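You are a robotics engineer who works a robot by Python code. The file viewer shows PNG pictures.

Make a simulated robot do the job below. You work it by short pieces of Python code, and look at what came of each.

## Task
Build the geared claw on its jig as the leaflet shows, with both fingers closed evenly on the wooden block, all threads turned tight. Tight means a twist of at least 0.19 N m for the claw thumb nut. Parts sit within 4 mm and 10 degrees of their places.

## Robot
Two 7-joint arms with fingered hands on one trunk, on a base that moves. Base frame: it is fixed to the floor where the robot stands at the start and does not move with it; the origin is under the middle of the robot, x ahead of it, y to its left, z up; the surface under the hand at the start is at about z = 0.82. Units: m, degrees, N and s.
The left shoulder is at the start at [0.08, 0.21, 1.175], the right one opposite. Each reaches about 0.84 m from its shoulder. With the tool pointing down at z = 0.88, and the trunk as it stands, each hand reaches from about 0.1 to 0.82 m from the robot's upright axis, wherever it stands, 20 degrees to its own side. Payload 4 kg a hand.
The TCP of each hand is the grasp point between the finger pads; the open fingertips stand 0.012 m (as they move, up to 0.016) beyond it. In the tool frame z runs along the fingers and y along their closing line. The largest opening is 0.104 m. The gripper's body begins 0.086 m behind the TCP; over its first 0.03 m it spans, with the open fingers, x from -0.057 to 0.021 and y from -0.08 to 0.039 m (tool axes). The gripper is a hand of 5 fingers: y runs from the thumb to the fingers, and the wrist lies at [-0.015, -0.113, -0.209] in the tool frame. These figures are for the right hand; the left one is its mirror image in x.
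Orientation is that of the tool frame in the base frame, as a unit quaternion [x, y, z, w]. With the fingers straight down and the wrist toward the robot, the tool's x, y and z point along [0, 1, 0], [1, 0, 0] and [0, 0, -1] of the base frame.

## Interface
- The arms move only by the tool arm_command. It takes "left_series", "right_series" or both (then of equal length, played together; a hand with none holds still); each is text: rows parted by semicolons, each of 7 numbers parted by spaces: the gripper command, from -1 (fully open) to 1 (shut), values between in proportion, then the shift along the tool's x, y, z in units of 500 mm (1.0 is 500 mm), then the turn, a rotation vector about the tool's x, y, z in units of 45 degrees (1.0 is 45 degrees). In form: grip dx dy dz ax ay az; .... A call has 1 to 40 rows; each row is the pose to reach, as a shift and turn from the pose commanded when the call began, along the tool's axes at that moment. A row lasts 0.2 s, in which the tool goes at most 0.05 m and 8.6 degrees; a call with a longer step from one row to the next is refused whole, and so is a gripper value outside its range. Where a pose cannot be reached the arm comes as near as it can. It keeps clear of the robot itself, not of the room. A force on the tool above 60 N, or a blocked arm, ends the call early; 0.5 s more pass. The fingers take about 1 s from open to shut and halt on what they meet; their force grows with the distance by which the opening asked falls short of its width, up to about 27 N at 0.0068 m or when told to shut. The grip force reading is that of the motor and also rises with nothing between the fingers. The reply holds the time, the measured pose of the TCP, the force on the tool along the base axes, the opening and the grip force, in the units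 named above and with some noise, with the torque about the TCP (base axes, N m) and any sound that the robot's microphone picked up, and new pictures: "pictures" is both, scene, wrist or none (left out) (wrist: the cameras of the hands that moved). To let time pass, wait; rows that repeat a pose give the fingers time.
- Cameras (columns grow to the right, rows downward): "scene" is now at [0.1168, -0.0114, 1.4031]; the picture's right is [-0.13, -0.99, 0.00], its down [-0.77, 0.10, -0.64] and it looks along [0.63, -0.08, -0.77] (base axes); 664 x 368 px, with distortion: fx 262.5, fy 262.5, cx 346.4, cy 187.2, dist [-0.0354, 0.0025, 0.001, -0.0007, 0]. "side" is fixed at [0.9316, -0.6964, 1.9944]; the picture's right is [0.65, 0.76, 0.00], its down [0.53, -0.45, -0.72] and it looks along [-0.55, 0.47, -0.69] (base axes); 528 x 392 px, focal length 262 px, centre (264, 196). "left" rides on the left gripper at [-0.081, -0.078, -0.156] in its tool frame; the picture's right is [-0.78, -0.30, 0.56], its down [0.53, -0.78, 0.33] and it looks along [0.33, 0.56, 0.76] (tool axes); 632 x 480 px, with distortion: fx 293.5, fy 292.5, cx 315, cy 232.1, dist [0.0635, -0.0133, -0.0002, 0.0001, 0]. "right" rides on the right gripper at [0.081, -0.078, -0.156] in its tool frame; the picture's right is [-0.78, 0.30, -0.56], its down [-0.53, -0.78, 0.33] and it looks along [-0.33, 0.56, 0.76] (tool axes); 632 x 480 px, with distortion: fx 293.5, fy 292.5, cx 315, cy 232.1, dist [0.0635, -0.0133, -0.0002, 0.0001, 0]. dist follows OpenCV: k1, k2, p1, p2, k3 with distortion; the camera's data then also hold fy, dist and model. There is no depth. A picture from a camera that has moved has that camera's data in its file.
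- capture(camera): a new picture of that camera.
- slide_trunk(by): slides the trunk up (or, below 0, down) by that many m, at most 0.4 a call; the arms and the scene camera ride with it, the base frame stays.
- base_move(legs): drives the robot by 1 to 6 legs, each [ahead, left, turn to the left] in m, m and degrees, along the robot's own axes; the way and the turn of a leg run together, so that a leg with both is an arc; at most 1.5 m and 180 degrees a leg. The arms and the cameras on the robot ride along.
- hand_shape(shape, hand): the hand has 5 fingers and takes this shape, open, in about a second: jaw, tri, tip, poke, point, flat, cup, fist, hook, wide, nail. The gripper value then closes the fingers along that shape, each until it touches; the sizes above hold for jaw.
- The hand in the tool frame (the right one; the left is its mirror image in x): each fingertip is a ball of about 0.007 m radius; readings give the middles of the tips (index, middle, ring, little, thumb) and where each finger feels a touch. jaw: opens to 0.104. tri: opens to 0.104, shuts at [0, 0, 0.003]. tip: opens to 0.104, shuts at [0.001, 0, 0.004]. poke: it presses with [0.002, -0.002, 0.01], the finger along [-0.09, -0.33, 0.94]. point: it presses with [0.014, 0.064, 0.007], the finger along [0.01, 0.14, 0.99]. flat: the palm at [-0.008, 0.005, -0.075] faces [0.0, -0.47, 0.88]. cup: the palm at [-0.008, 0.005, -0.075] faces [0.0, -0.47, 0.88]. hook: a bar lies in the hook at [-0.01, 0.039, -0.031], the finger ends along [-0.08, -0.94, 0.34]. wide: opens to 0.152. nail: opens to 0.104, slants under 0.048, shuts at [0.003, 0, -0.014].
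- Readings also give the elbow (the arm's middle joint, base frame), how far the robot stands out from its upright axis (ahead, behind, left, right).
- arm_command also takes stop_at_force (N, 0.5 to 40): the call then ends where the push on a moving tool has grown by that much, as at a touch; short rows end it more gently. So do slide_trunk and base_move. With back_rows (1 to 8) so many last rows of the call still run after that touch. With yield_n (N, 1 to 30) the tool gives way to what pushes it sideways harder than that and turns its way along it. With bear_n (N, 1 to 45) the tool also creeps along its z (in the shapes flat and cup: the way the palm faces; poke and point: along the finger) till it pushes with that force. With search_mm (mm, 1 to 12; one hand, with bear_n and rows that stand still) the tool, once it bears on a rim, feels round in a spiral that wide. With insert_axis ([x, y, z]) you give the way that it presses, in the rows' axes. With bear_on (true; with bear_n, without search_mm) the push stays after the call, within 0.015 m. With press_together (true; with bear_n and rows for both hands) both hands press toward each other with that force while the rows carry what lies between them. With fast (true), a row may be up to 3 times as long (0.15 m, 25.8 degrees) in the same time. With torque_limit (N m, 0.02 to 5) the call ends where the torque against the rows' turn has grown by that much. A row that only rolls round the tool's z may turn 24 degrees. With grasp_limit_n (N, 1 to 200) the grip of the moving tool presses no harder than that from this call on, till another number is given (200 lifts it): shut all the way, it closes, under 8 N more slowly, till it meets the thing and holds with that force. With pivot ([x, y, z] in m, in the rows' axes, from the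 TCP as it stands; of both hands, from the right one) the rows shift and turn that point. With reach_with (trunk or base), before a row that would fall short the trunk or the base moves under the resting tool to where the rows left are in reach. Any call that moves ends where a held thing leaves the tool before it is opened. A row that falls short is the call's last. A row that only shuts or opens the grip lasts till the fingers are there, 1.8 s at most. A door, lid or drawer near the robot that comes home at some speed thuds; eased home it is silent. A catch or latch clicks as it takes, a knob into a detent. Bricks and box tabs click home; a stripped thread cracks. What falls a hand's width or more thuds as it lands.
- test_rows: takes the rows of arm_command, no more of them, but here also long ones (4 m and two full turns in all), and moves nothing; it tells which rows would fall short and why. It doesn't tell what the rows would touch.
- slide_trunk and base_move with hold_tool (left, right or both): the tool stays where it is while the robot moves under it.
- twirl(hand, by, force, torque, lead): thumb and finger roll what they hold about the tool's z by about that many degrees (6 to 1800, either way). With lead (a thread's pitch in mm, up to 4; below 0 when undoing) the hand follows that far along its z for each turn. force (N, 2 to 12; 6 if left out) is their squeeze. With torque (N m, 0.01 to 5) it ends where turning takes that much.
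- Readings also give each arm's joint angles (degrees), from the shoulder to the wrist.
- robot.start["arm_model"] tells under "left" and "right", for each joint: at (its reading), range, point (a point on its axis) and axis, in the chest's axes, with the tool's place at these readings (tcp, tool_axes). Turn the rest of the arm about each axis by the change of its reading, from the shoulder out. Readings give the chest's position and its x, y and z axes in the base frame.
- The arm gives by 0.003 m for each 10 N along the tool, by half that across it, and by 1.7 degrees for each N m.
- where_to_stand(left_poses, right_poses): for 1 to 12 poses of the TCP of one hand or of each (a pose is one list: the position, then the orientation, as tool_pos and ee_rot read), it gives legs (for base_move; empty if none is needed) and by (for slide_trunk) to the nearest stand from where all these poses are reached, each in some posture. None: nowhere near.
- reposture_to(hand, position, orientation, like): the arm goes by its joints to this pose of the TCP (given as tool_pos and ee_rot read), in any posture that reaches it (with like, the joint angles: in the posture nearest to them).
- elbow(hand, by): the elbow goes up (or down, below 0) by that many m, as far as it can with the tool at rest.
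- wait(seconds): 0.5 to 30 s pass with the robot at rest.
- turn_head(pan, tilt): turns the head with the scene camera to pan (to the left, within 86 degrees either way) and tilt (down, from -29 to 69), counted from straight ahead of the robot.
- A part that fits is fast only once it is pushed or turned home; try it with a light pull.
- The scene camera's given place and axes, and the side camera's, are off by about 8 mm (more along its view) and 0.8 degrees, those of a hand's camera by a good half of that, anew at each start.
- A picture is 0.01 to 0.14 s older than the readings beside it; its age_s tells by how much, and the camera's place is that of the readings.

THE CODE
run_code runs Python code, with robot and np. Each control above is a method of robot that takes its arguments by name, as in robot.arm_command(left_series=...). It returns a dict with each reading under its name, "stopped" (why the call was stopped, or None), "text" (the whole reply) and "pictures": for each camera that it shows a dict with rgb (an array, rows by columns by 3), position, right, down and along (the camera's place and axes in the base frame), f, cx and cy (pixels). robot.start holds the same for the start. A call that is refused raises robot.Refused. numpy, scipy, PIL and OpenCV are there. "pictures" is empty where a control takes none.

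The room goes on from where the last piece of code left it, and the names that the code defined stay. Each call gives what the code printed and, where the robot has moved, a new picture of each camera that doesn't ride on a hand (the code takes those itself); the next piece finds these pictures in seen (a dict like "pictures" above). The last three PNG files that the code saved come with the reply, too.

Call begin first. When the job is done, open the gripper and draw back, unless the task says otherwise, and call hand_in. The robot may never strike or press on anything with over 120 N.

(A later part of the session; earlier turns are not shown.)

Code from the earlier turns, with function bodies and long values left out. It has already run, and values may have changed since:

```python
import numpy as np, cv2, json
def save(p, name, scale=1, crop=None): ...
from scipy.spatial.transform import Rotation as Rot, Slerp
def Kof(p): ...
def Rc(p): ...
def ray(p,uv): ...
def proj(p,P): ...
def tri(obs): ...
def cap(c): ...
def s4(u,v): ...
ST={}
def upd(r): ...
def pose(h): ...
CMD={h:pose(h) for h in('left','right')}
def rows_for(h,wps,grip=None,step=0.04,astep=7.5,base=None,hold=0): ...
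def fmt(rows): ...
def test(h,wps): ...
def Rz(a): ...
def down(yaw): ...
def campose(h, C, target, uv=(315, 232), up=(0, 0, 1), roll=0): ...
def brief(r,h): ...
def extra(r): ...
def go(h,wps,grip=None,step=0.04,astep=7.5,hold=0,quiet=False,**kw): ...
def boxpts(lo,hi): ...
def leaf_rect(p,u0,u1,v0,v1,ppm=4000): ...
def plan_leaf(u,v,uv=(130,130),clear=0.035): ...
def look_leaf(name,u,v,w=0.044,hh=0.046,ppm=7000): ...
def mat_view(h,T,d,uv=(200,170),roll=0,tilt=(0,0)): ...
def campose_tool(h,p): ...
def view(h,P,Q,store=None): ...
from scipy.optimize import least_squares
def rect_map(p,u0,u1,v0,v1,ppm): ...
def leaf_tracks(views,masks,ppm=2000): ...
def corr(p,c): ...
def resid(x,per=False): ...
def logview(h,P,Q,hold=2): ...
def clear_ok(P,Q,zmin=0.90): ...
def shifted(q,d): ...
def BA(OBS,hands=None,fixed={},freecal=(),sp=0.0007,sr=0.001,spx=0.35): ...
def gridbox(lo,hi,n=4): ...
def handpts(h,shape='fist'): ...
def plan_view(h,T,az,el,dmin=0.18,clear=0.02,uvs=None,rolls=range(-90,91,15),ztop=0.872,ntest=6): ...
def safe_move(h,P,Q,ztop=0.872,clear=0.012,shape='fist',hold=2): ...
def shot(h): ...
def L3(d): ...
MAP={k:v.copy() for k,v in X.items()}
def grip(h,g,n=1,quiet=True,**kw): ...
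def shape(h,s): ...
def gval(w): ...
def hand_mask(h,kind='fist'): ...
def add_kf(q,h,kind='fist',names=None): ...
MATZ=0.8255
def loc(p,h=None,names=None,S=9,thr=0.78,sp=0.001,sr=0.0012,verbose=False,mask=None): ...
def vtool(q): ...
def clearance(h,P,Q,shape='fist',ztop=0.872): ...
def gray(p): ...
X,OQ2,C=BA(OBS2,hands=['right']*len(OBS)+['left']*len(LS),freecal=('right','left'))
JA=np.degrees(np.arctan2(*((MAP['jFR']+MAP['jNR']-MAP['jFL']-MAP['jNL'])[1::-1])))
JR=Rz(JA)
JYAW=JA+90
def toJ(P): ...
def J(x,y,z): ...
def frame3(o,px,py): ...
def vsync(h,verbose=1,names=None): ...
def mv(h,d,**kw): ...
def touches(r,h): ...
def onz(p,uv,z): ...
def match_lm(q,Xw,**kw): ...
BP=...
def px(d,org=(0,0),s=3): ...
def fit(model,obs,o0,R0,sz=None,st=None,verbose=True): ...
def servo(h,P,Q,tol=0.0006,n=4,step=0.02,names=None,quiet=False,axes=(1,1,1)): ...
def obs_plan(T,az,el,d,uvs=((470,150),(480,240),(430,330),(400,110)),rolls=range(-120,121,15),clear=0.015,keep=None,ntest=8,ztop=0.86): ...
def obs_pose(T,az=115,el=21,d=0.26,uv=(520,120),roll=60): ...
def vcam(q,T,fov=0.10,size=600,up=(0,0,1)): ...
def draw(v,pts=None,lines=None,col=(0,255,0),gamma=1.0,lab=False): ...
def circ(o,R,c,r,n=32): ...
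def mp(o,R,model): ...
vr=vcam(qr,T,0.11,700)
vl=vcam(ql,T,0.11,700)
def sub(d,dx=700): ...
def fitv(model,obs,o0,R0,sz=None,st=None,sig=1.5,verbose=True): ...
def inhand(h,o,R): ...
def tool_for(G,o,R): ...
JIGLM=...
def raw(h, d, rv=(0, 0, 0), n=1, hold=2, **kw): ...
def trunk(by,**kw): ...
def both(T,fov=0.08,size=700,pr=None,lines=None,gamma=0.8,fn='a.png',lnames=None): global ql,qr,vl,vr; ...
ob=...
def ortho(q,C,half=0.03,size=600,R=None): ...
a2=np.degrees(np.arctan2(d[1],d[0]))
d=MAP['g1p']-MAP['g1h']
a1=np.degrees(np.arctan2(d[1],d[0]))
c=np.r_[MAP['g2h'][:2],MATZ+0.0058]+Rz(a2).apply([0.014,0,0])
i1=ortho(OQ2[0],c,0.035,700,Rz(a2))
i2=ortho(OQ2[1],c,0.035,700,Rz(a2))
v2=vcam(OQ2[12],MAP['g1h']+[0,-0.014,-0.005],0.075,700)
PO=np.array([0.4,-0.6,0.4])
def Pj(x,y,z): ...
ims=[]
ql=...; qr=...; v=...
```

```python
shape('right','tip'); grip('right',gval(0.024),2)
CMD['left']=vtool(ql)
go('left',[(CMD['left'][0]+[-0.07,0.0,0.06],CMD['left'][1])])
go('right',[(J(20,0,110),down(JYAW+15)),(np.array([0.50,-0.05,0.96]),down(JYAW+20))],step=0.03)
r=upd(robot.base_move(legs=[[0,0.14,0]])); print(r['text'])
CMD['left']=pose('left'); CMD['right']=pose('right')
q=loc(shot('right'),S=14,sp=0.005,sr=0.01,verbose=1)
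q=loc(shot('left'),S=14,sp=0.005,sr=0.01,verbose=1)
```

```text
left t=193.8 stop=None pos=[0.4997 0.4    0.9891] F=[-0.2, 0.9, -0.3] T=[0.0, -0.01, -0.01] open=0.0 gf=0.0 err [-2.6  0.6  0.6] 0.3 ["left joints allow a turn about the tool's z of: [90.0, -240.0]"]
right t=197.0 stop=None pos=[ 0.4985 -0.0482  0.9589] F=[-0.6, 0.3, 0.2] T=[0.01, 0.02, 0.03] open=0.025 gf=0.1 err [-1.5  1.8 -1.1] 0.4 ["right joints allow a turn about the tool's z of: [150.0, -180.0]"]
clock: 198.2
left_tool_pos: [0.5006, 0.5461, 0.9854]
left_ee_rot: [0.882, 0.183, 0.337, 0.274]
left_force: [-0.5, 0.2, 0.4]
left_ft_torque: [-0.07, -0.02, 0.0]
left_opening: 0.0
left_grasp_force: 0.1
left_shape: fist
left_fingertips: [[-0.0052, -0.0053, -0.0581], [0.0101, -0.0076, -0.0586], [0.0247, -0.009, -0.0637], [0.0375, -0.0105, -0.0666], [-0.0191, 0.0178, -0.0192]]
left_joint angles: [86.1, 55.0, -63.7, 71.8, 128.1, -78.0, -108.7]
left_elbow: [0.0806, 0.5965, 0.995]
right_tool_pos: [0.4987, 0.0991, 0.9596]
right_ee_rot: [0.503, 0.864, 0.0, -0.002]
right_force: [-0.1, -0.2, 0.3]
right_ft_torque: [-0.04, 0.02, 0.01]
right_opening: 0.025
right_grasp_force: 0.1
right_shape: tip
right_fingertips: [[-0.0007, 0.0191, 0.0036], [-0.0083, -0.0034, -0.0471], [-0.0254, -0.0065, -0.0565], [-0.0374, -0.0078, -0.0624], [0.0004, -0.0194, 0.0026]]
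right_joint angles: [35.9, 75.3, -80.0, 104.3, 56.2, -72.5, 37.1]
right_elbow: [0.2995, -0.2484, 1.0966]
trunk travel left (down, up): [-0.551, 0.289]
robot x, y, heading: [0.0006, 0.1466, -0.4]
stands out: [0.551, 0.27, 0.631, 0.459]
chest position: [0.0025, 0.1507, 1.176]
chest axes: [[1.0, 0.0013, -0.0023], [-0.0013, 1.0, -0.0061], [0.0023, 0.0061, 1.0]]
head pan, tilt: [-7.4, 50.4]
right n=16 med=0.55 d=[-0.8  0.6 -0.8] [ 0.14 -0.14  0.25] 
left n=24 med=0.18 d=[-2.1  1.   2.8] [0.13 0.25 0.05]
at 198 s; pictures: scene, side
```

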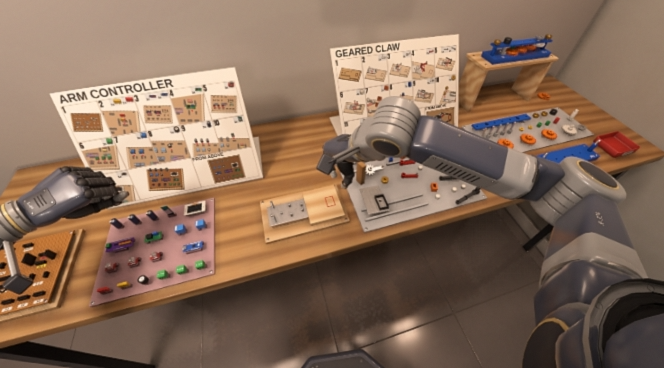

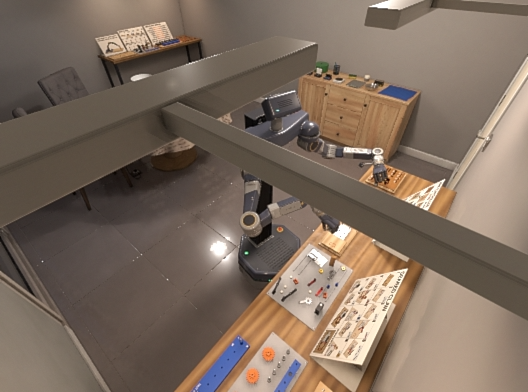

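```python
GEAR={'hub':(0,0,14.4),'pin':(40,0,18.9),'pinb':(40,0,6)}
for k in range(12): a=np.radians(7.5+30*k); GEAR['t%d'%k]=(17.4*np.cos(a),17.4*np.sin(a),6)
ob=[(OQ2[15],px(dict(hub=(506,609),pin=(486,831),t1=(526,681),t2=(557,650),t3=(569,610),t4=(561,568),t5=(527,532),t6=(484,514),t7=(434,518),t8=(392,553),t9=(379,604),t10=(393,657)))),
    (OQ2[4],px(dict(hub=(565,803),pin=(720,872)))),(OQ2[5],px(dict(hub=(817,321),pin=(944,426)))),(OQ2[12],px(dict(hub=(752,481))))]
g1o,g1R=fit(GEAR,ob,np.r_[MAP['g1h'][:2],MATZ],Rz(a1))
PC=np.array([0.0005,-0.0013,0.0026])   # pinch centre (ball centres) in the visual tool frame
def pinch_pose(Cw,Q): return np.array(Cw)-Q.apply(PC),Q
hubc=g1o+g1R.apply([0,0,0.0128]); print(hubc,g1R.apply([0,0,1]))
def block_clear(P,Q):
    W=P+Q.apply(np.vstack([gridbox([-0.012,-0.045,-0.03],[0.012,0.045,0.011],6),gridbox([-0.058,-0.068,-0.129],[0.024,0.065,-0.03],8)]))
    B=np.array([[*((1-s)*((1-t)*MAP['bk0']+t*MAP['bk1'])+s*((1-t)*MAP['bk3']+t*MAP['bk2']))[:2],z] for s in np.linspace(0,1,5) for t in (0,.5,1) for z in np.linspace(0.826,0.901,16)])
    return np.linalg.norm(W[:,None]-B[None],axis=2).min()
for yaw in (20,30,45,55,65):
    for tf in (0,0.5,1):
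        tl=Rot.from_rotvec(tf*(g1R*Rz(-g1R.as_euler('ZYX',degrees=True)[0])).as_rotvec())
        P,Q=pinch_pose(hubc,tl*down(yaw)); print(yaw,tf,round(block_clear(P,Q),3),end=' | ')
    print()
```

```text
fit [630.9  -6.3 830.8] ypr [-78.8   4.8  19.2] sd [0.2 0.1 0.2] [0.4 0.5 0.2] res [0.3 0.3 1.1 0.8 0.1 0.7 0.7 0.5 0.8 0.2 0.8 1.4 0.7 0.4 0.4 0.3 0.6]
[ 0.627  -0.0082  0.8429] [-0.3069 -0.1412  0.9412]
20 0 0.013 | 20 0.5 0.013 | 20 1 0.014 | 
30 0 0.017 | 30 0.5 0.015 | 30 1 0.015 | 
45 0 0.015 | 45 0.5 0.014 | 45 1 0.009 | 
55 0 0.014 | 55 0.5 0.008 | 55 1 0.005 | 
65 0 0.01 | 65 0.5 0.004 | 65 1 0.003 |
at 198 s; pictures: none, as the robot has not moved
```

```python
tl=g1R*Rz(-g1R.as_euler('ZYX',degrees=True)[0]); n1=g1R.apply([0,0,1])
Qg=tl*down(27); Pg=g1o+n1*0.0165-Qg.apply([PC[0],PC[1],0])
print(test('right',[(Pg+n1*0.10,Qg),(Pg,Qg)]))
grip('right',gval(0.02),2)
go('right',[(Pg+n1*0.10+[0,0,0.02],Qg),(Pg+n1*0.025,Qg)],step=0.02,hold=2)
q=vsync('right')
q=servo('right',Pg+n1*0.012,Qg,tol=0.0008,n=2)
v=vcam(q,hubc,0.09,700); save(draw(v,mp(g1o,g1R,GEAR),gamma=0.8),'a.png'); save(q,'b.png')
```

```text
every row is in reach
right fingertips at the last pose, as now bent (base frame): [[0.645, -0.002, 0.849], [0.614, -0.027, 0.889], [0.615, -0.044, 0.897], [0.618, -0.057, 0.902], [0.611, -0.019, 0.837]]
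right t=202.4 stop=None pos=[ 0.6176 -0.012   0.8703] F=[0.0, 0.2, 0.0] T=[0.02, 0.0, -0.01] open=0.0168 gf=0.0 err [-1.9  0.1 -0. ] 0.3 ["right joints allow a turn about the tool's z of: [190.0, -10.0]"]
right n=14 med=0.50 d=[ 0.9  1.2 -0.6] [ 0.13 -0.03 -0.04] 
  servo [ 1.6 -1.3  0.3] [ 0.24 -0.16  0.29] n=16 med=0.50 d=[0.7 0.2 1.2] [ 0.1  -0.    0.03]
  servo [-0.1  0.  -0.2] [-0.31  0.06 -0.19] n=16 med=0.41 d=[ 1.5 -0.1 -0.5] [ 0.1  -0.06 -0.  ]
at 204 s; pictures: scene, side, a.png, b.png
```

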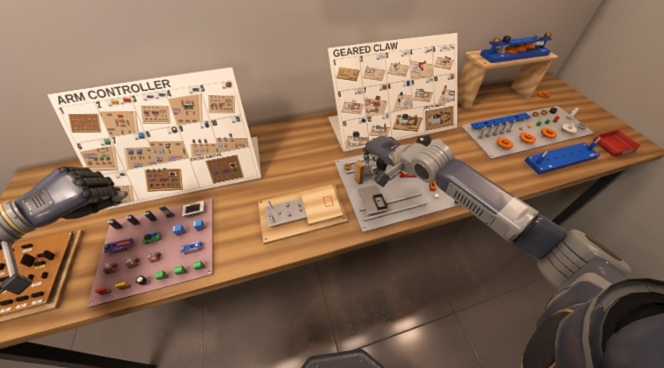

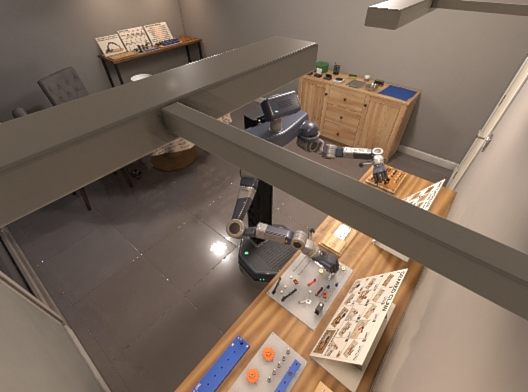

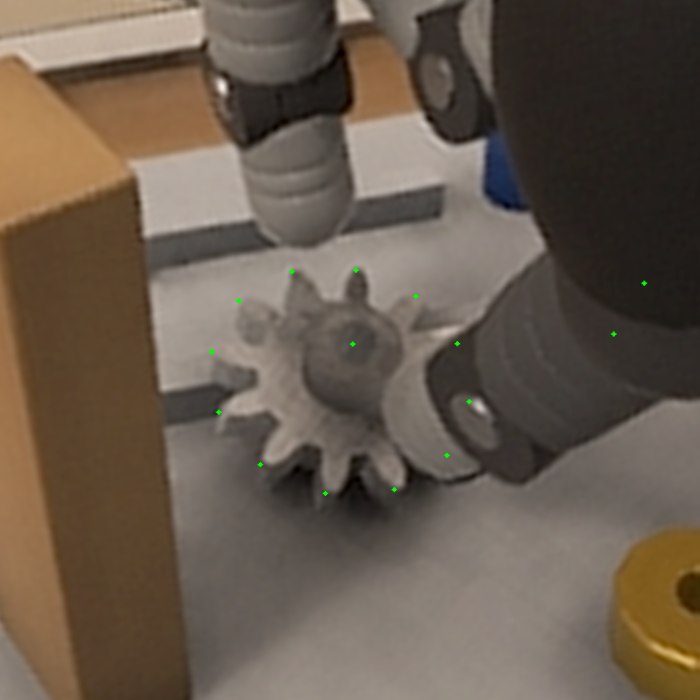

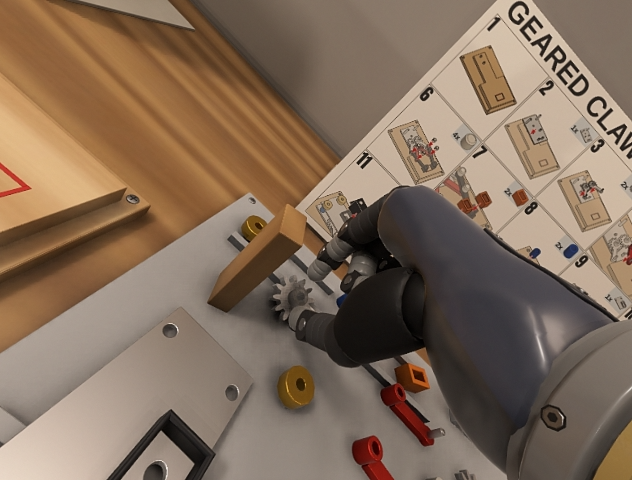

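```python
r=grip('right',gval(0.023),2,quiet=False)
r=go('right',[(Pg-n1*0.0008,Qg)],step=0.001,stop_at_force=1.5); print(touches(r,'right'))
q=vsync('right'); print('off',np.round(Qg.inv().apply(CMD['right'][0]-Pg)*1000,1))
v=vcam(q,hubc,0.07,600); i1=draw(v,mp(g1o,g1R,GEAR),gamma=0.8)
save(i1,'a.png')
```

```text
t=205.0 stop=None pos=[ 0.6209 -0.011   0.86  ] F=[0.0, -0.2, 0.4] T=[-0.01, 0.01, 0.0] open=0.0197 gf=0.0 ["right joints allow a turn about the tool's z of: [190.0, -10.0]"]
right t=208.3 stop=None pos=[ 0.6265 -0.0081  0.8466] F=[0.0, -0.3, 0.8] T=[-0.01, 0.07, 0.0] open=0.02 gf=0.0 err [-0.9  0.4  0.6] 0.2 ["right joints allow a turn about the tool's z of: [190.0, -10.0]"]
['right_touch: [-, -, -, -, [0.0028, -0.0163, 0.0089]]']
right n=12 med=0.53 d=[ 0.9  0.1 -0.2] [ 0.07 -0.06 -0.03] 
off [ 0.5 -0.6  1.1]
at 208 s; pictures: scene, side, a.png
```

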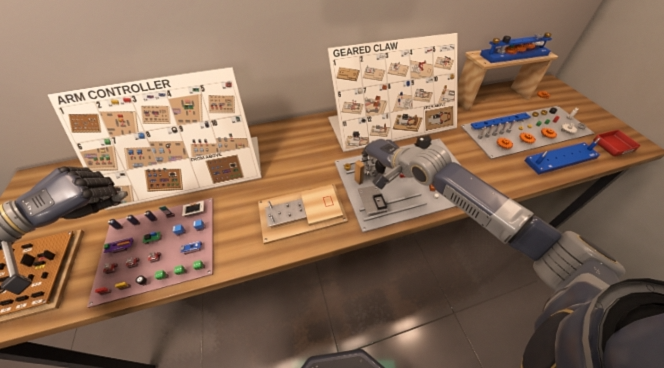

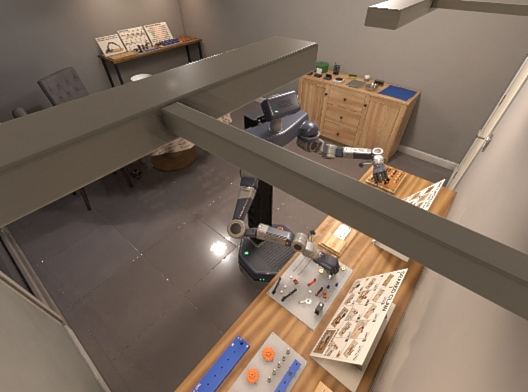

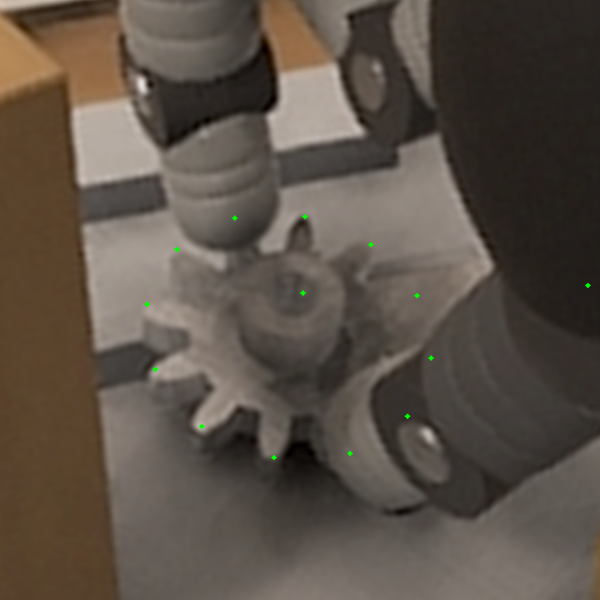

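```python
def tinfo(r,h='right'):
    t=r.get(h+'_touch'); return 'open %.1f gf %.1f tips %s touch %s'%(r[h+'_opening']*1000,r[h+'_grasp_force'],np.round(np.array(r[h+'_fingertips'])[[0,1,4]]*1000,1).tolist(),touches(r,h))
r=grip('right',1,3,grasp_limit_n=10); print(tinfo(r))
q=loc(shot('right')); v=vcam(q,hubc,0.07,600); i1=draw(v,gamma=0.8)
r=mv('right',n1*0.012,step=0.002,hold=2); print(tinfo(r))
q=vsync('right'); v=vcam(q,hubc+n1*0.012,0.07,600); i2=draw(v,gamma=0.8)
save(np.hstack([i1,i2]),'a.png')
```

```text
open 11.3 gf 9.8 tips [[0.0, 16.1, 4.5], [-9.1, -3.3, -49.4], [-1.0, -16.0, 2.9]] touch ['right_touch: [[-0.0016, 0.0169, 0.0121], -, -, -, [-0.0048, -0.0161, 0.0106]]']
right t=211.1 stop=None pos=[ 0.6226 -0.0083  0.8565] F=[0.7, 0.2, -1.0] T=[-0.02, -0.01, 0.02] open=0.0099 gf=4.1 err [-0.4  1.6 -0.3] 0.1 ["right joints allow a turn about the tool's z of: [190.0, -10.0]"]
open 9.9 gf 4.1 tips [[-0.4, 14.6, 4.7], [-9.5, -3.0, -57.8], [-1.4, -15.8, 2.7]] touch ['right_touch: [[-0.0017, 0.0145, 0.0113], -, -, -, [-0.0054, -0.0186, 0.0105]]']
right n=15 med=0.48 d=[ 1.5  0.4 -0.1] [0.13 0.03 0.04]
at 211 s; pictures: scene, side, a.png
```

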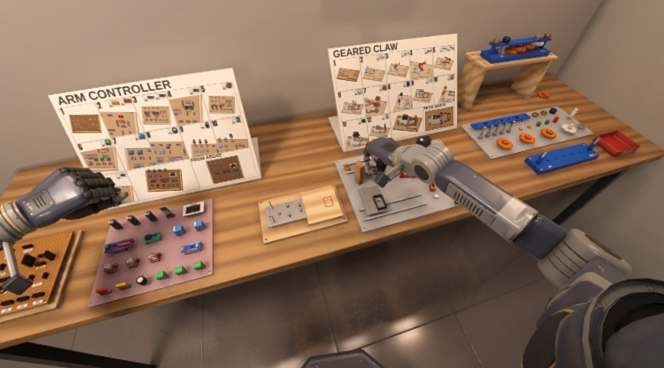

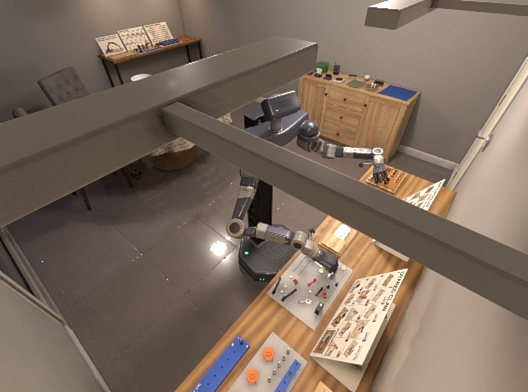

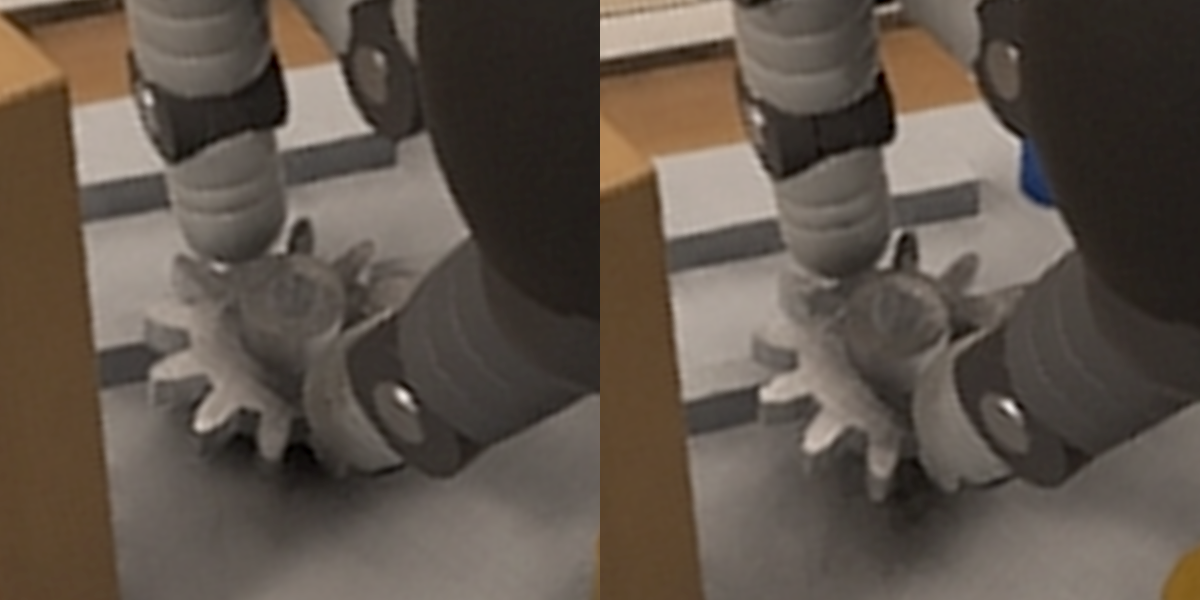

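```python
Q2=down(27)
P2=np.array([0.619,-0.028,MATZ+0.030])
r=go('right',[(P2,Q2)],step=0.003,astep=2.5,hold=2); print(tinfo(r))
q=vsync('right'); v=vcam(q,P2-[0,0,0.005],0.08,600); i1=draw(v,gamma=0.8)
r=go('right',[(np.r_[P2[:2],MATZ+0.0160],Q2)],step=0.001,stop_at_force=1.5); print(tinfo(r))
q=vsync('right'); print(CMD['right'][0]); v=vcam(q,P2-[0,0,0.018],0.08,600); i2=draw(v,gamma=0.8)
save(np.hstack([i1,i2]),'a.png')
```

```text
right t=213.2 stop=None pos=[ 0.618  -0.0286  0.8558] F=[-0.7, 0.1, -0.7] T=[0.02, 0.01, 0.01] open=0.0099 gf=4.6 err [-1.  -0.6  0.3] 0.5 ["right joints allow a turn about the tool's z of: [140.0, -80.0]"]
open 9.9 gf 4.6 tips [[-0.4, 14.6, 4.7], [-9.5, -3.0, -57.8], [-1.4, -15.8, 2.7]] touch ['right_touch: [[-0.0017, 0.015, 0.0109], -, -, -, [-0.0045, -0.018, 0.0106]]']
right n=18 med=0.26 d=[ 0.7  0.8 -0.5] [ 0.01 -0.02  0.02] 
right t=216.3 stop=None pos=[ 0.6188 -0.0287  0.8439] F=[-0.6, -0.3, 1.2] T=[-0.01, -0.01, -0.03] open=0.0099 gf=4.0 err [-0.2 -0.7  2.4] 0.4 ["right joints allow a turn about the tool's z of: [140.0, -80.0]"]
open 9.9 gf 4.0 tips [[-0.4, 14.6, 4.7], [-9.5, -3.0, -57.8], [-1.4, -15.8, 2.7]] touch ['right_touch: [[-0.0011, 0.0149, 0.0115], -, -, -, [-0.005, -0.0186, 0.0115]]']
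right n=16 med=0.37 d=[ 0.2 -0.1  0.1] [ 0.01 -0.02  0.03] 
[ 0.6195 -0.0279  0.8426]
at 216 s; pictures: scene, side, a.png
```

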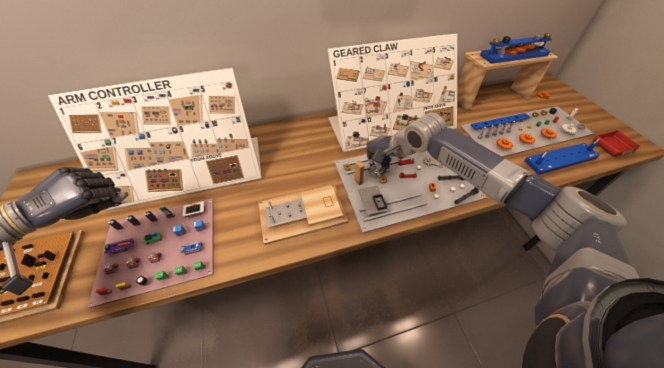

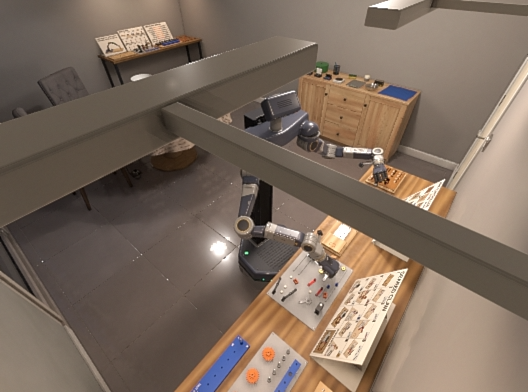

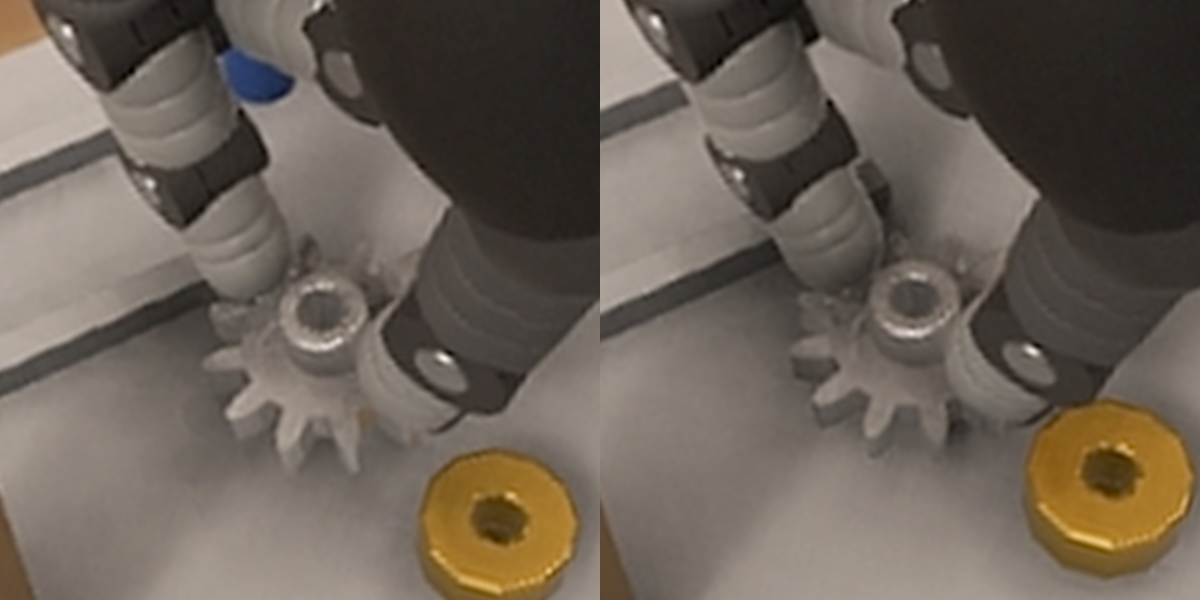

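```python
def hand_gap(Pl,Ql,poses):
    W=Pl+Ql.apply(handpts('left')); K=np.vstack([P+Q.apply(handpts('right','open')) for P,Q in poses])
    return np.linalg.norm(W[:,None]-K[None],axis=2).min()
TH=35.0
QA=down(JYAW+TH+15)
PA=Pj(48,15,36)
Pl,Ql=obs_pose(J(48,0,8),az=125,el=22,d=0.25)
print(hand_gap(Pl,Ql,[(PA,QA),(Pj(48,15,16),QA),(Pj(48,-15,16),down(JYAW-20))]),clearance('left',Pl,Ql,ztop=0.86),test('left',[(Pl,Ql)]).split('\n')[0])
safe_move('left',Pl,Ql,ztop=0.86); print(ST['left_elbow'])
r=mv('right',[0,0,0.008],step=0.002,hold=2); print(tinfo(r))
P0=CMD['right'][0]
r=go('right',[(np.r_[P0[:2],0.868],Q2),(np.array([0.545,-0.035,0.877]),Q2)],step=0.008,hold=1); print(tinfo(r))
print(test('right',[(np.array([0.51,0.06,0.877]),Q2),(PA,QA)]).split('\n')[0])
r=go('right',[(np.array([0.51,0.06,0.877]),Q2),(PA,QA)],step=0.012,astep=3,hold=2); print(tinfo(r))
both(J(58,20,20),0.10)
```

```text
0.023981100112885137 0.03519356615955249 every row is in reach
[0.0874, 0.5415, 0.9449]
right t=219.9 stop=None pos=[ 0.6182 -0.0283  0.8493] F=[0.3, -0.6, -0.5] T=[0.02, -0.03, -0.04] open=0.0099 gf=4.4 err [-1.3 -0.4 -1.3] 0.0 ["right joints allow a turn about the tool's z of: [140.0, -80.0]"]
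open 9.9 gf 4.4 tips [[-0.4, 14.6, 4.7], [-9.5, -3.0, -57.8], [-1.4, -15.8, 2.7]] touch ['right_touch: [[-0.0024, 0.0145, 0.012], -, -, -, [-0.0048, -0.0179, 0.011]]']
right t=223.1 stop=None pos=[ 0.5441 -0.0353  0.8766] F=[0.1, -0.4, 0.0] T=[-0.02, -0.04, -0.02] open=0.0099 gf=4.0 err [-0.9 -0.3 -0.4] 0.3 ["right joints allow a turn about the tool's z of: [170.0, -160.0]"]
open 9.9 gf 4.0 tips [[-0.4, 14.6, 4.7], [-9.5, -3.0, -57.8], [-1.4, -15.8, 2.7]] touch ['right_touch: [[-0.0019, 0.0147, 0.0117], -, -, -, [-0.0045, -0.0176, 0.0112]]']
every row is in reach
right t=228.3 stop=None pos=[0.5214 0.2282 0.8792] F=[0.1, -0.9, 0.2] T=[-0.02, 0.01, -0.01] open=0.0099 gf=4.8 err [2.1 2.2 1.1] 0.5 ["right joints allow a turn about the tool's z of: [150.0, -80.0]"]
open 9.9 gf 4.8 tips [[-0.4, 14.6, 4.7], [-9.5, -3.0, -57.8], [-1.4, -15.8, 2.7]] touch ['right_touch: [[-0.0027, 0.0152, 0.0125], -, -, -, [-0.0052, -0.0177, 0.0107]]']
right n=8 med=0.29 d=[-0.6  0.7  0.2] [-0.01 -0.03 -0.08] 
left n=8 med=0.18 d=[-0.9 -0.5  0.6] [ 0.02  0.   -0.01] 
tool J [46.5 16.  35.9]
at 228 s; pictures: scene, side, a.png
```

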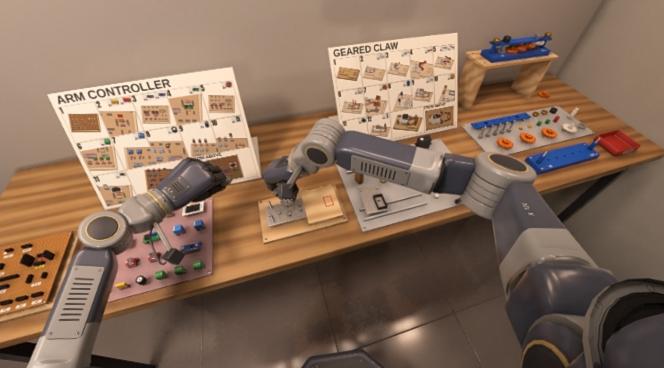

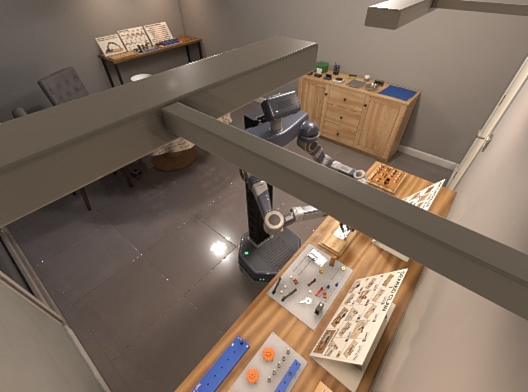

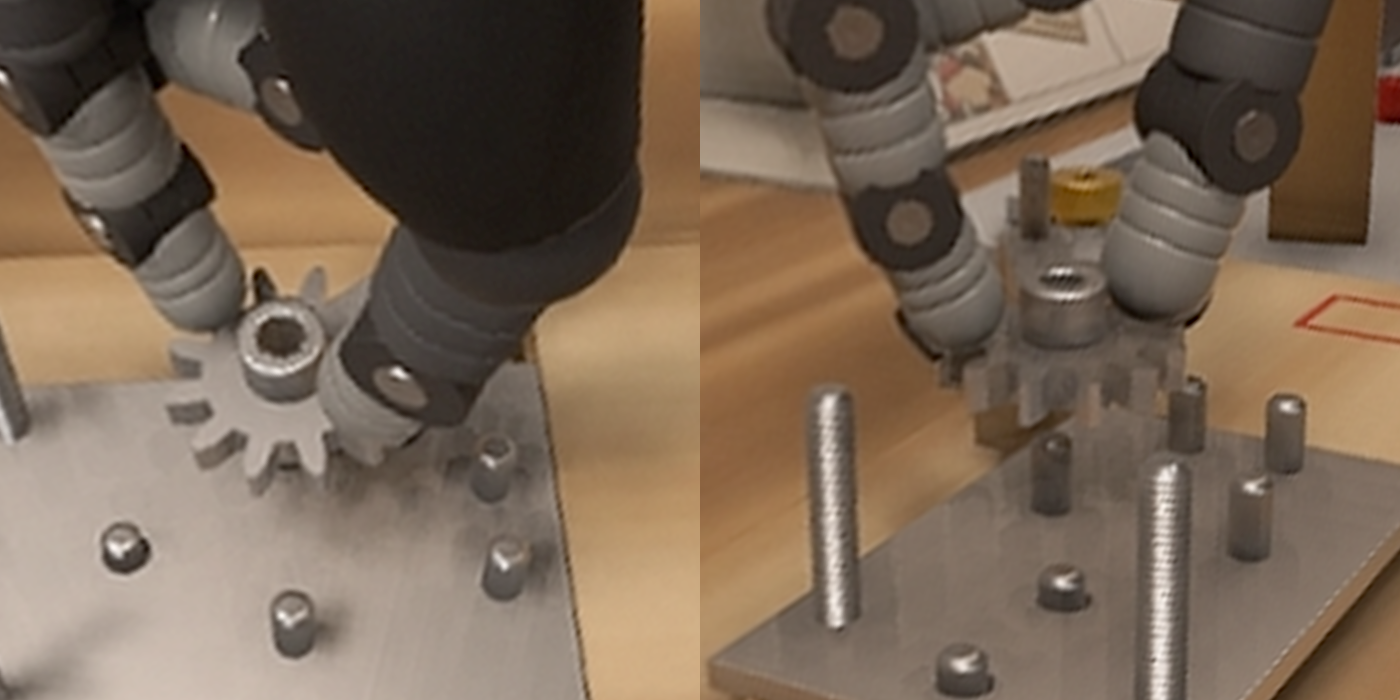

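```python
REF={k:Pj(*v) for k,v in BP.items()}; REF['jp0']=Pj(0,0,4); REF['jp1']=Pj(24,0,4)
def anchor(v,refs,d):
    if refs:
        e=np.array([np.array(uv)-proj(v,REF[k]) for k,uv in refs.items()]); m=e.mean(0)
        print('anchor',np.round(m,1),np.round(e-m,0).tolist())
    else: m=0
    return (v,{k:np.array(u,float)-m for k,u in d.items()})
def JRz(a): return JR*Rz(a)
ob=[anchor(vr,dict(gp1=(293,598),lp0=(495,445),lp1=(508,545),jp1=(123,531)),dict(hub=(280,337),t1=(318,268),t2=(259,270),t4=(170,349),t5=(168,406),t6=(195,452),t7=(252,477),t8=(317,473))),
    anchor(vl,sub(dict(gp0=(1053,438),gp1=(1254,479),lp0=(1190,382),lp1=(1287,399),post0=(829,391),post1=(1168,462))),sub(dict(hub=(1062,277),pin=(1036,158))))]
o,R=fitv(GEAR,ob,J(48,15,20),JRz(35))
CMD['right']=vtool(qr); G=inhand('right',o,R); print(G[0],G[0]+G[1].apply([0,0,0.0144]))
print(toJ(REF['gp0']))
```

```text
anchor [-0.1 -9.5] [[1.0, -3.0], [-1.0, 2.0], [-0.0, 1.0], [0.0, 1.0]]
anchor [ 1.6 -1.9] [[-0.0, 1.0], [1.0, 0.0], [-0.0, 1.0], [-3.0, -0.0], [0.0, -1.0], [2.0, 0.0]]
fit J [49.8 12.2 19.5] ypr [35.2 -4.9 -4.1] sd [0.3 0.1 0.3] [0.6 0.6 0.3] res [4. 3. 2. 1. 4. 1. 1. 3. 6. 1.]
[ 0.0008 -0.005   0.0164] [ 0.0017 -0.0037  0.0021]
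[48.4 14.4 10.7]
at 228 s; pictures: none, as the robot has not moved
```

```python
def v2q(v,q,uv):
    return proj(q,v['position']+ray(v,uv)[0]*0.2)
def refine(q,v,refs,kind='open'):
    # re-localise q with hand-labelled reference points (picked in the virtual view v) and keep it as keyframe
    ms={k:(MAP[k],u,0.35) for k,u in q['ms'].items()}
    ms.update({'_'+k:(REF[k],v2q(v,q,u),0.3) for k,u in refs.items()})
    Xs=np.array([m[0] for m in ms.values()]); U=np.array([m[1] for m in ms.values()]); w=np.array([m[2] for m in ms.values()])[:,None]
    f=lambda d:np.r_[((proj(shifted(q,d),Xs)-U)/w).ravel(),(d[:3]+q['d'][:3])/0.0015,(d[3:]+q['d'][3:])/0.002]
    d=least_squares(f,np.zeros(6),loss='soft_l1',f_scale=2,x_scale=1e-3).x
    q2=shifted(q,d); print('refine',np.round(d[:3]*1000,1),np.round(np.degrees(d[3:]),2),{k:np.round(e,1).tolist() for k,e in zip(ms,proj(q2,Xs)-U) if abs(e).max()>0.45})
    return q2
q2=refine(qr,vr,dict(gp1=(293,598),lp0=(495,445),lp1=(508,545),jp1=(123,531)))
l2=refine(ql,vl,sub(dict(gp0=(1053,438),gp1=(1254,479),lp0=(1190,382),lp1=(1287,399),post0=(829,391),post1=(1168,462))))
P,Q=tool_for(G,Pj(48,15,14),JRz(TH))
raw('right',P-CMD['right'][0],np.degrees((Q*CMD['right'][1].inv()).as_rotvec()),n=4)
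both(J(56,15,12),0.09,pr={k:REF[k] for k in('gp0','gp1','lp0','lp1','jp1','jp0','post0','post1')}); print(toJ(P),{k:np.round(u-proj(qr,MAP[k]),1).tolist() for k,u in qr['ms'].items()})
save(qr,'b.png')
```

```text
refine [-1.1 -0.2 -1.1] [ 0.05 -0.26 -0.03] {'jNL': [0.8, -0.3], 'pl3': [0.8, -0.1], 'rr0': [0.8, -0.3], 'jcNL': [0.3, -0.6], '_gp1': [-1.8, 0.2], '_lp0': [-0.8, 0.5], '_lp1': [-0.9, 0.4], '_jp1': [-1.1, 0.1]}
refine [ 0.3  0.4 -0.3] [-0.06  0.02 -0.05] {'L10': [-0.8, 0.7], '_lp1': [0.7, -0.4]}
right n=6 med=0.32 d=[-0.5  1.4 -1.3] [ 0.02  0.02 -0.02] 
left n=7 med=0.27 d=[-0.7 -0.4  0.7] [ 0.03  0.01 -0.05] 
tool J [47.9 16.8 30.9]
[46.9372 18.0466 31.0768] {'jFL': [0.1, -0.7], 'jNL': [-0.3, -0.3], 'pl3': [0.2, -0.0], 'rr0': [0.0, 0.1], 'jcFL': [-0.3, 0.1], 'jcNL': [0.2, 0.4]}
at 230 s; pictures: scene, side, a.png, b.png
```

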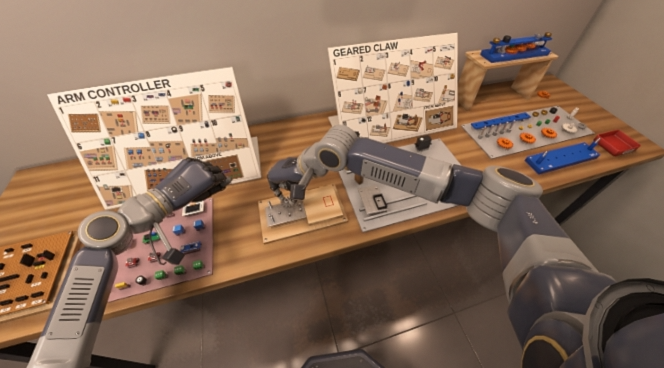

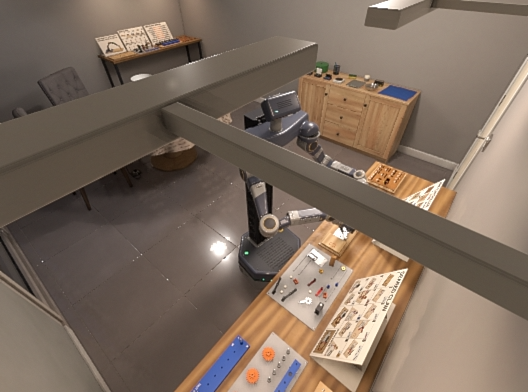

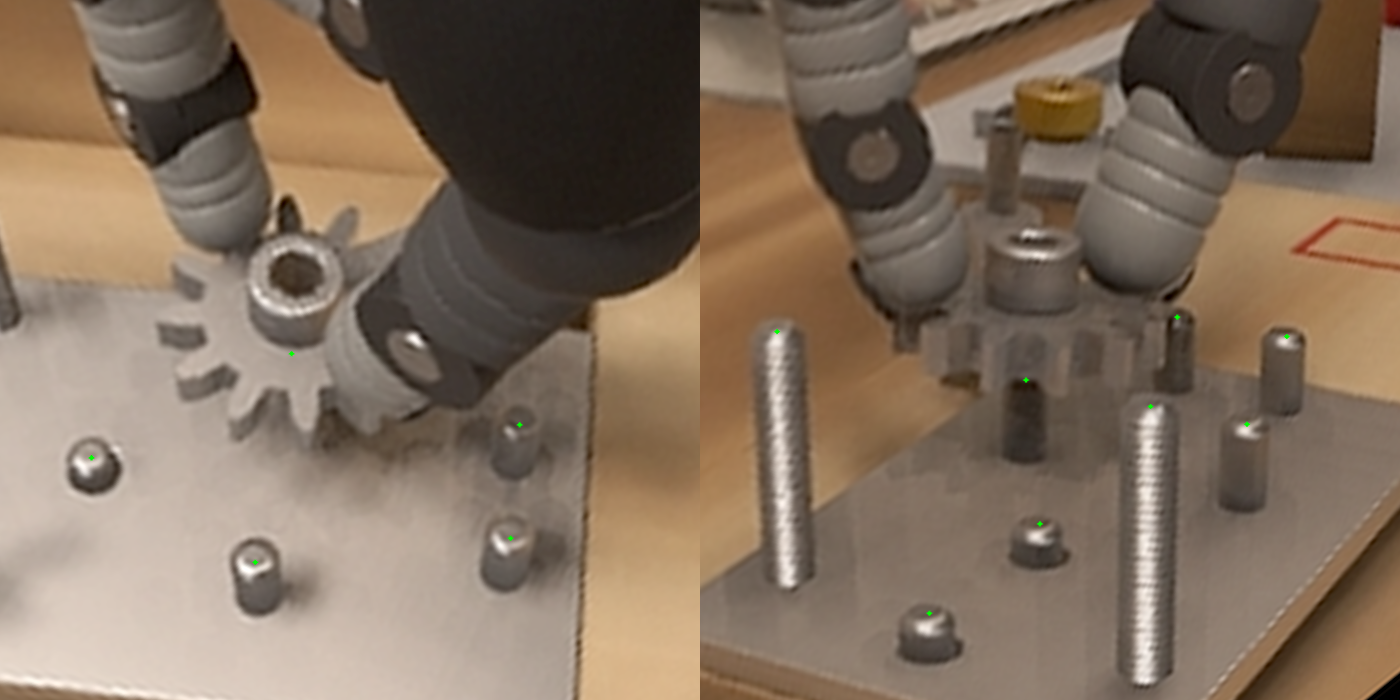

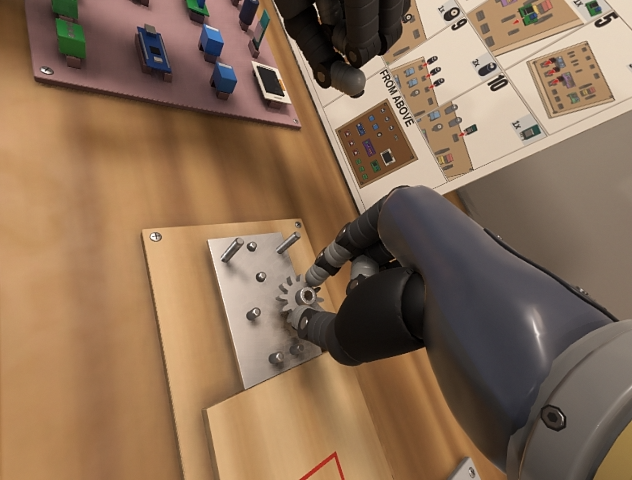

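```python
for k in('gp0','gp1','lp0','lp1'): BP[k]=(BP[k][0],BP[k][1],11.2)
for k in('post0','post1'): BP[k]=(BP[k][0],BP[k][1],30)
REF={k:Pj(*v) for k,v in BP.items()}; REF['jp0']=Pj(0,0,4.4); REF['jp1']=Pj(24,0,4.4)
def pinlines():
    L=[]
    for k in('gp0','gp1','lp0','lp1','post0','post1'):
        x,y,z=BP[k]; L+=[circ(Pj(0,0,0),JR,(x,y,0),2.9),circ(Pj(0,0,0),JR,(x,y,z),2.0)]
    return L
def gearlines(o,R):
    L=[circ(o,R,(0,0,14.4),6),circ(o,R,(0,0,14.4),3.2),circ(o,R,(40,0,19.5),1.5),circ(o,R,(40,0,6),2.3)]
    for k in range(12):
        p=np.array(GEAR['t%d'%k]); L.append(o+R.apply(np.array([p*[.8,.8,1],p,p*[1,1,0]])/1000))
    return L
GEAR['pin']=(40,0,19.6)
ob=[(vr,dict(hub=(296,272),t1=(356,207),t2=(288,196),t4=(174,262),t5=(158,326),t6=(177,378),t7=(232,420),t8=(305,430))),(vl,sub(dict(hub=(1035,241),pin=(1004,117))))]
o,R=fitv(GEAR,ob,J(48,15,14),JRz(35))
L=pinlines()+gearlines(o,R)
save(np.hstack([draw(vr,None,L,gamma=0.8),draw(vl,None,L,gamma=0.8)]),'a.png')
```

```text
fit J [49.3 14.7 14.4] ypr [34.4 -0.4  2.1] sd [0.2 0.1 0.2] [0.5 0.5 0.2] res [1. 1. 2. 2. 7. 1. 1. 4. 5. 1.]
at 230 s; pictures: a.png
```

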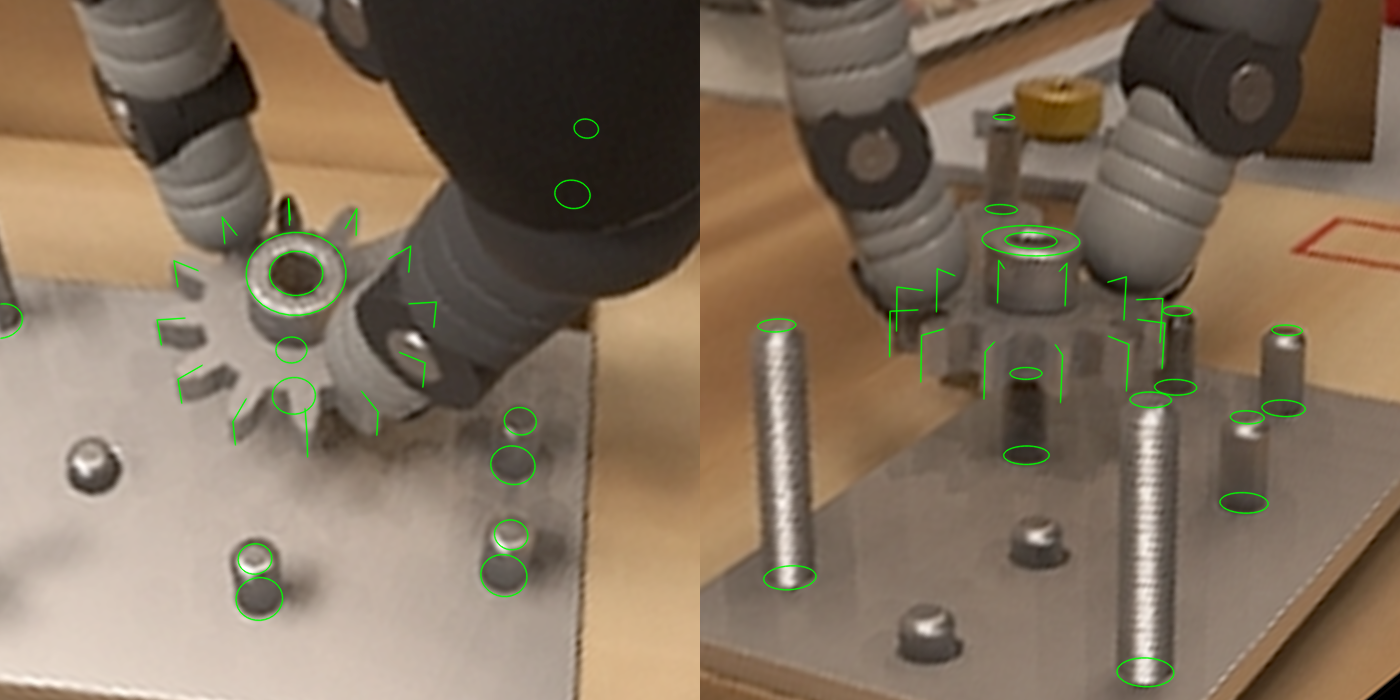

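```python
def state(h='right'):
    q=loc(shot(h),names=JIGLM); return q,vtool(q)
def align(G,ot,Rt,tol=0.5,n=5,h='right',rot=True):
    # bring the held part to (ot,Rt); small steps add up in the robot's own command
    for i in range(n+1):
        q,(Pv,Qv)=state(h); CMD[h]=(Pv,Qv)
        oc=Pv+Qv.apply(G[0]); Rcur=Qv*G[1]; e=JR.inv().apply(oc-ot)*1000; rv=np.degrees((Rt*Rcur.inv()).as_rotvec())
        print('  align',np.round(e,1),np.round(JR.inv().apply(-rv),1),len(q['ms']))
        dorot=rot and np.linalg.norm(rv)>0.7
        if (np.hypot(e[0],e[1])<tol and abs(e[2])<1.5 and not dorot) or i==n: return q,e
        if dorot: P,Q=tool_for(G,ot,Rt); d=P-Pv
        else: rv=np.zeros(3); d=ot-oc
        if np.linalg.norm(d)<0.0025 and not dorot: d=d*0.7
        raw(h,d,rv,n=max(1,int(np.ceil(max(np.linalg.norm(d)/0.004,np.linalg.norm(rv)/2.5)))))
CMD['right']=vtool(qr); G=inhand('right',o,R)
q,e=align(G,Pj(48,15,13.2),JRz(TH))
r=raw('right',np.array([0,0,-0.015]),n=20,hold=0,stop_at_force=2); print(brief(r,'right'),tinfo(r))
both(J(56,15,8),0.09); Pv,Qv=vtool(qr); print('gear at',toJ(Pv+Qv.apply(G[0]))-PO)
```

```text
align [0.9 0.3 0.8] [ 2.   0.9 -0.6] 6
  align [-0.7  0.3 -0.5] [-0.2 -0.  -0.1] 6
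  align [-0.3 -0.1 -0.2] [-0.1 -0.1 -0.1] 6
t=233.2 stop=stopped in row 9 (right hand): the force on the tool changed by as much as was asked; the commanded pose now lies on the row's line, as far along as the tool got pos=[0.5215 0.2269 0.8691] F=[0.2, 0.2, 1.1] T=[0.02, 0.01, -0.01] open=0.0117 gf=5.4 open 11.7 gf 5.4 tips [[1.1, 13.2, 3.9], [-9.8, -2.0, -58.1], [-1.4, -15.8, 2.7]] touch ['right_touch: [[-0.0017, 0.0147, 0.012], -, -, -, [-0.0037, -0.0186, 0.0127]]']
right n=6 med=0.24 d=[-0.6  1.6 -1. ] [ 0.02  0.04 -0.04] 
left n=6 med=0.27 d=[-0.9 -0.4  0.6] [ 0.02  0.   -0.01] 
tool J [46.5 16.4 26.5]
gear at [47.7729 14.2794  9.7367]
at 233 s; pictures: scene, side, a.png
```

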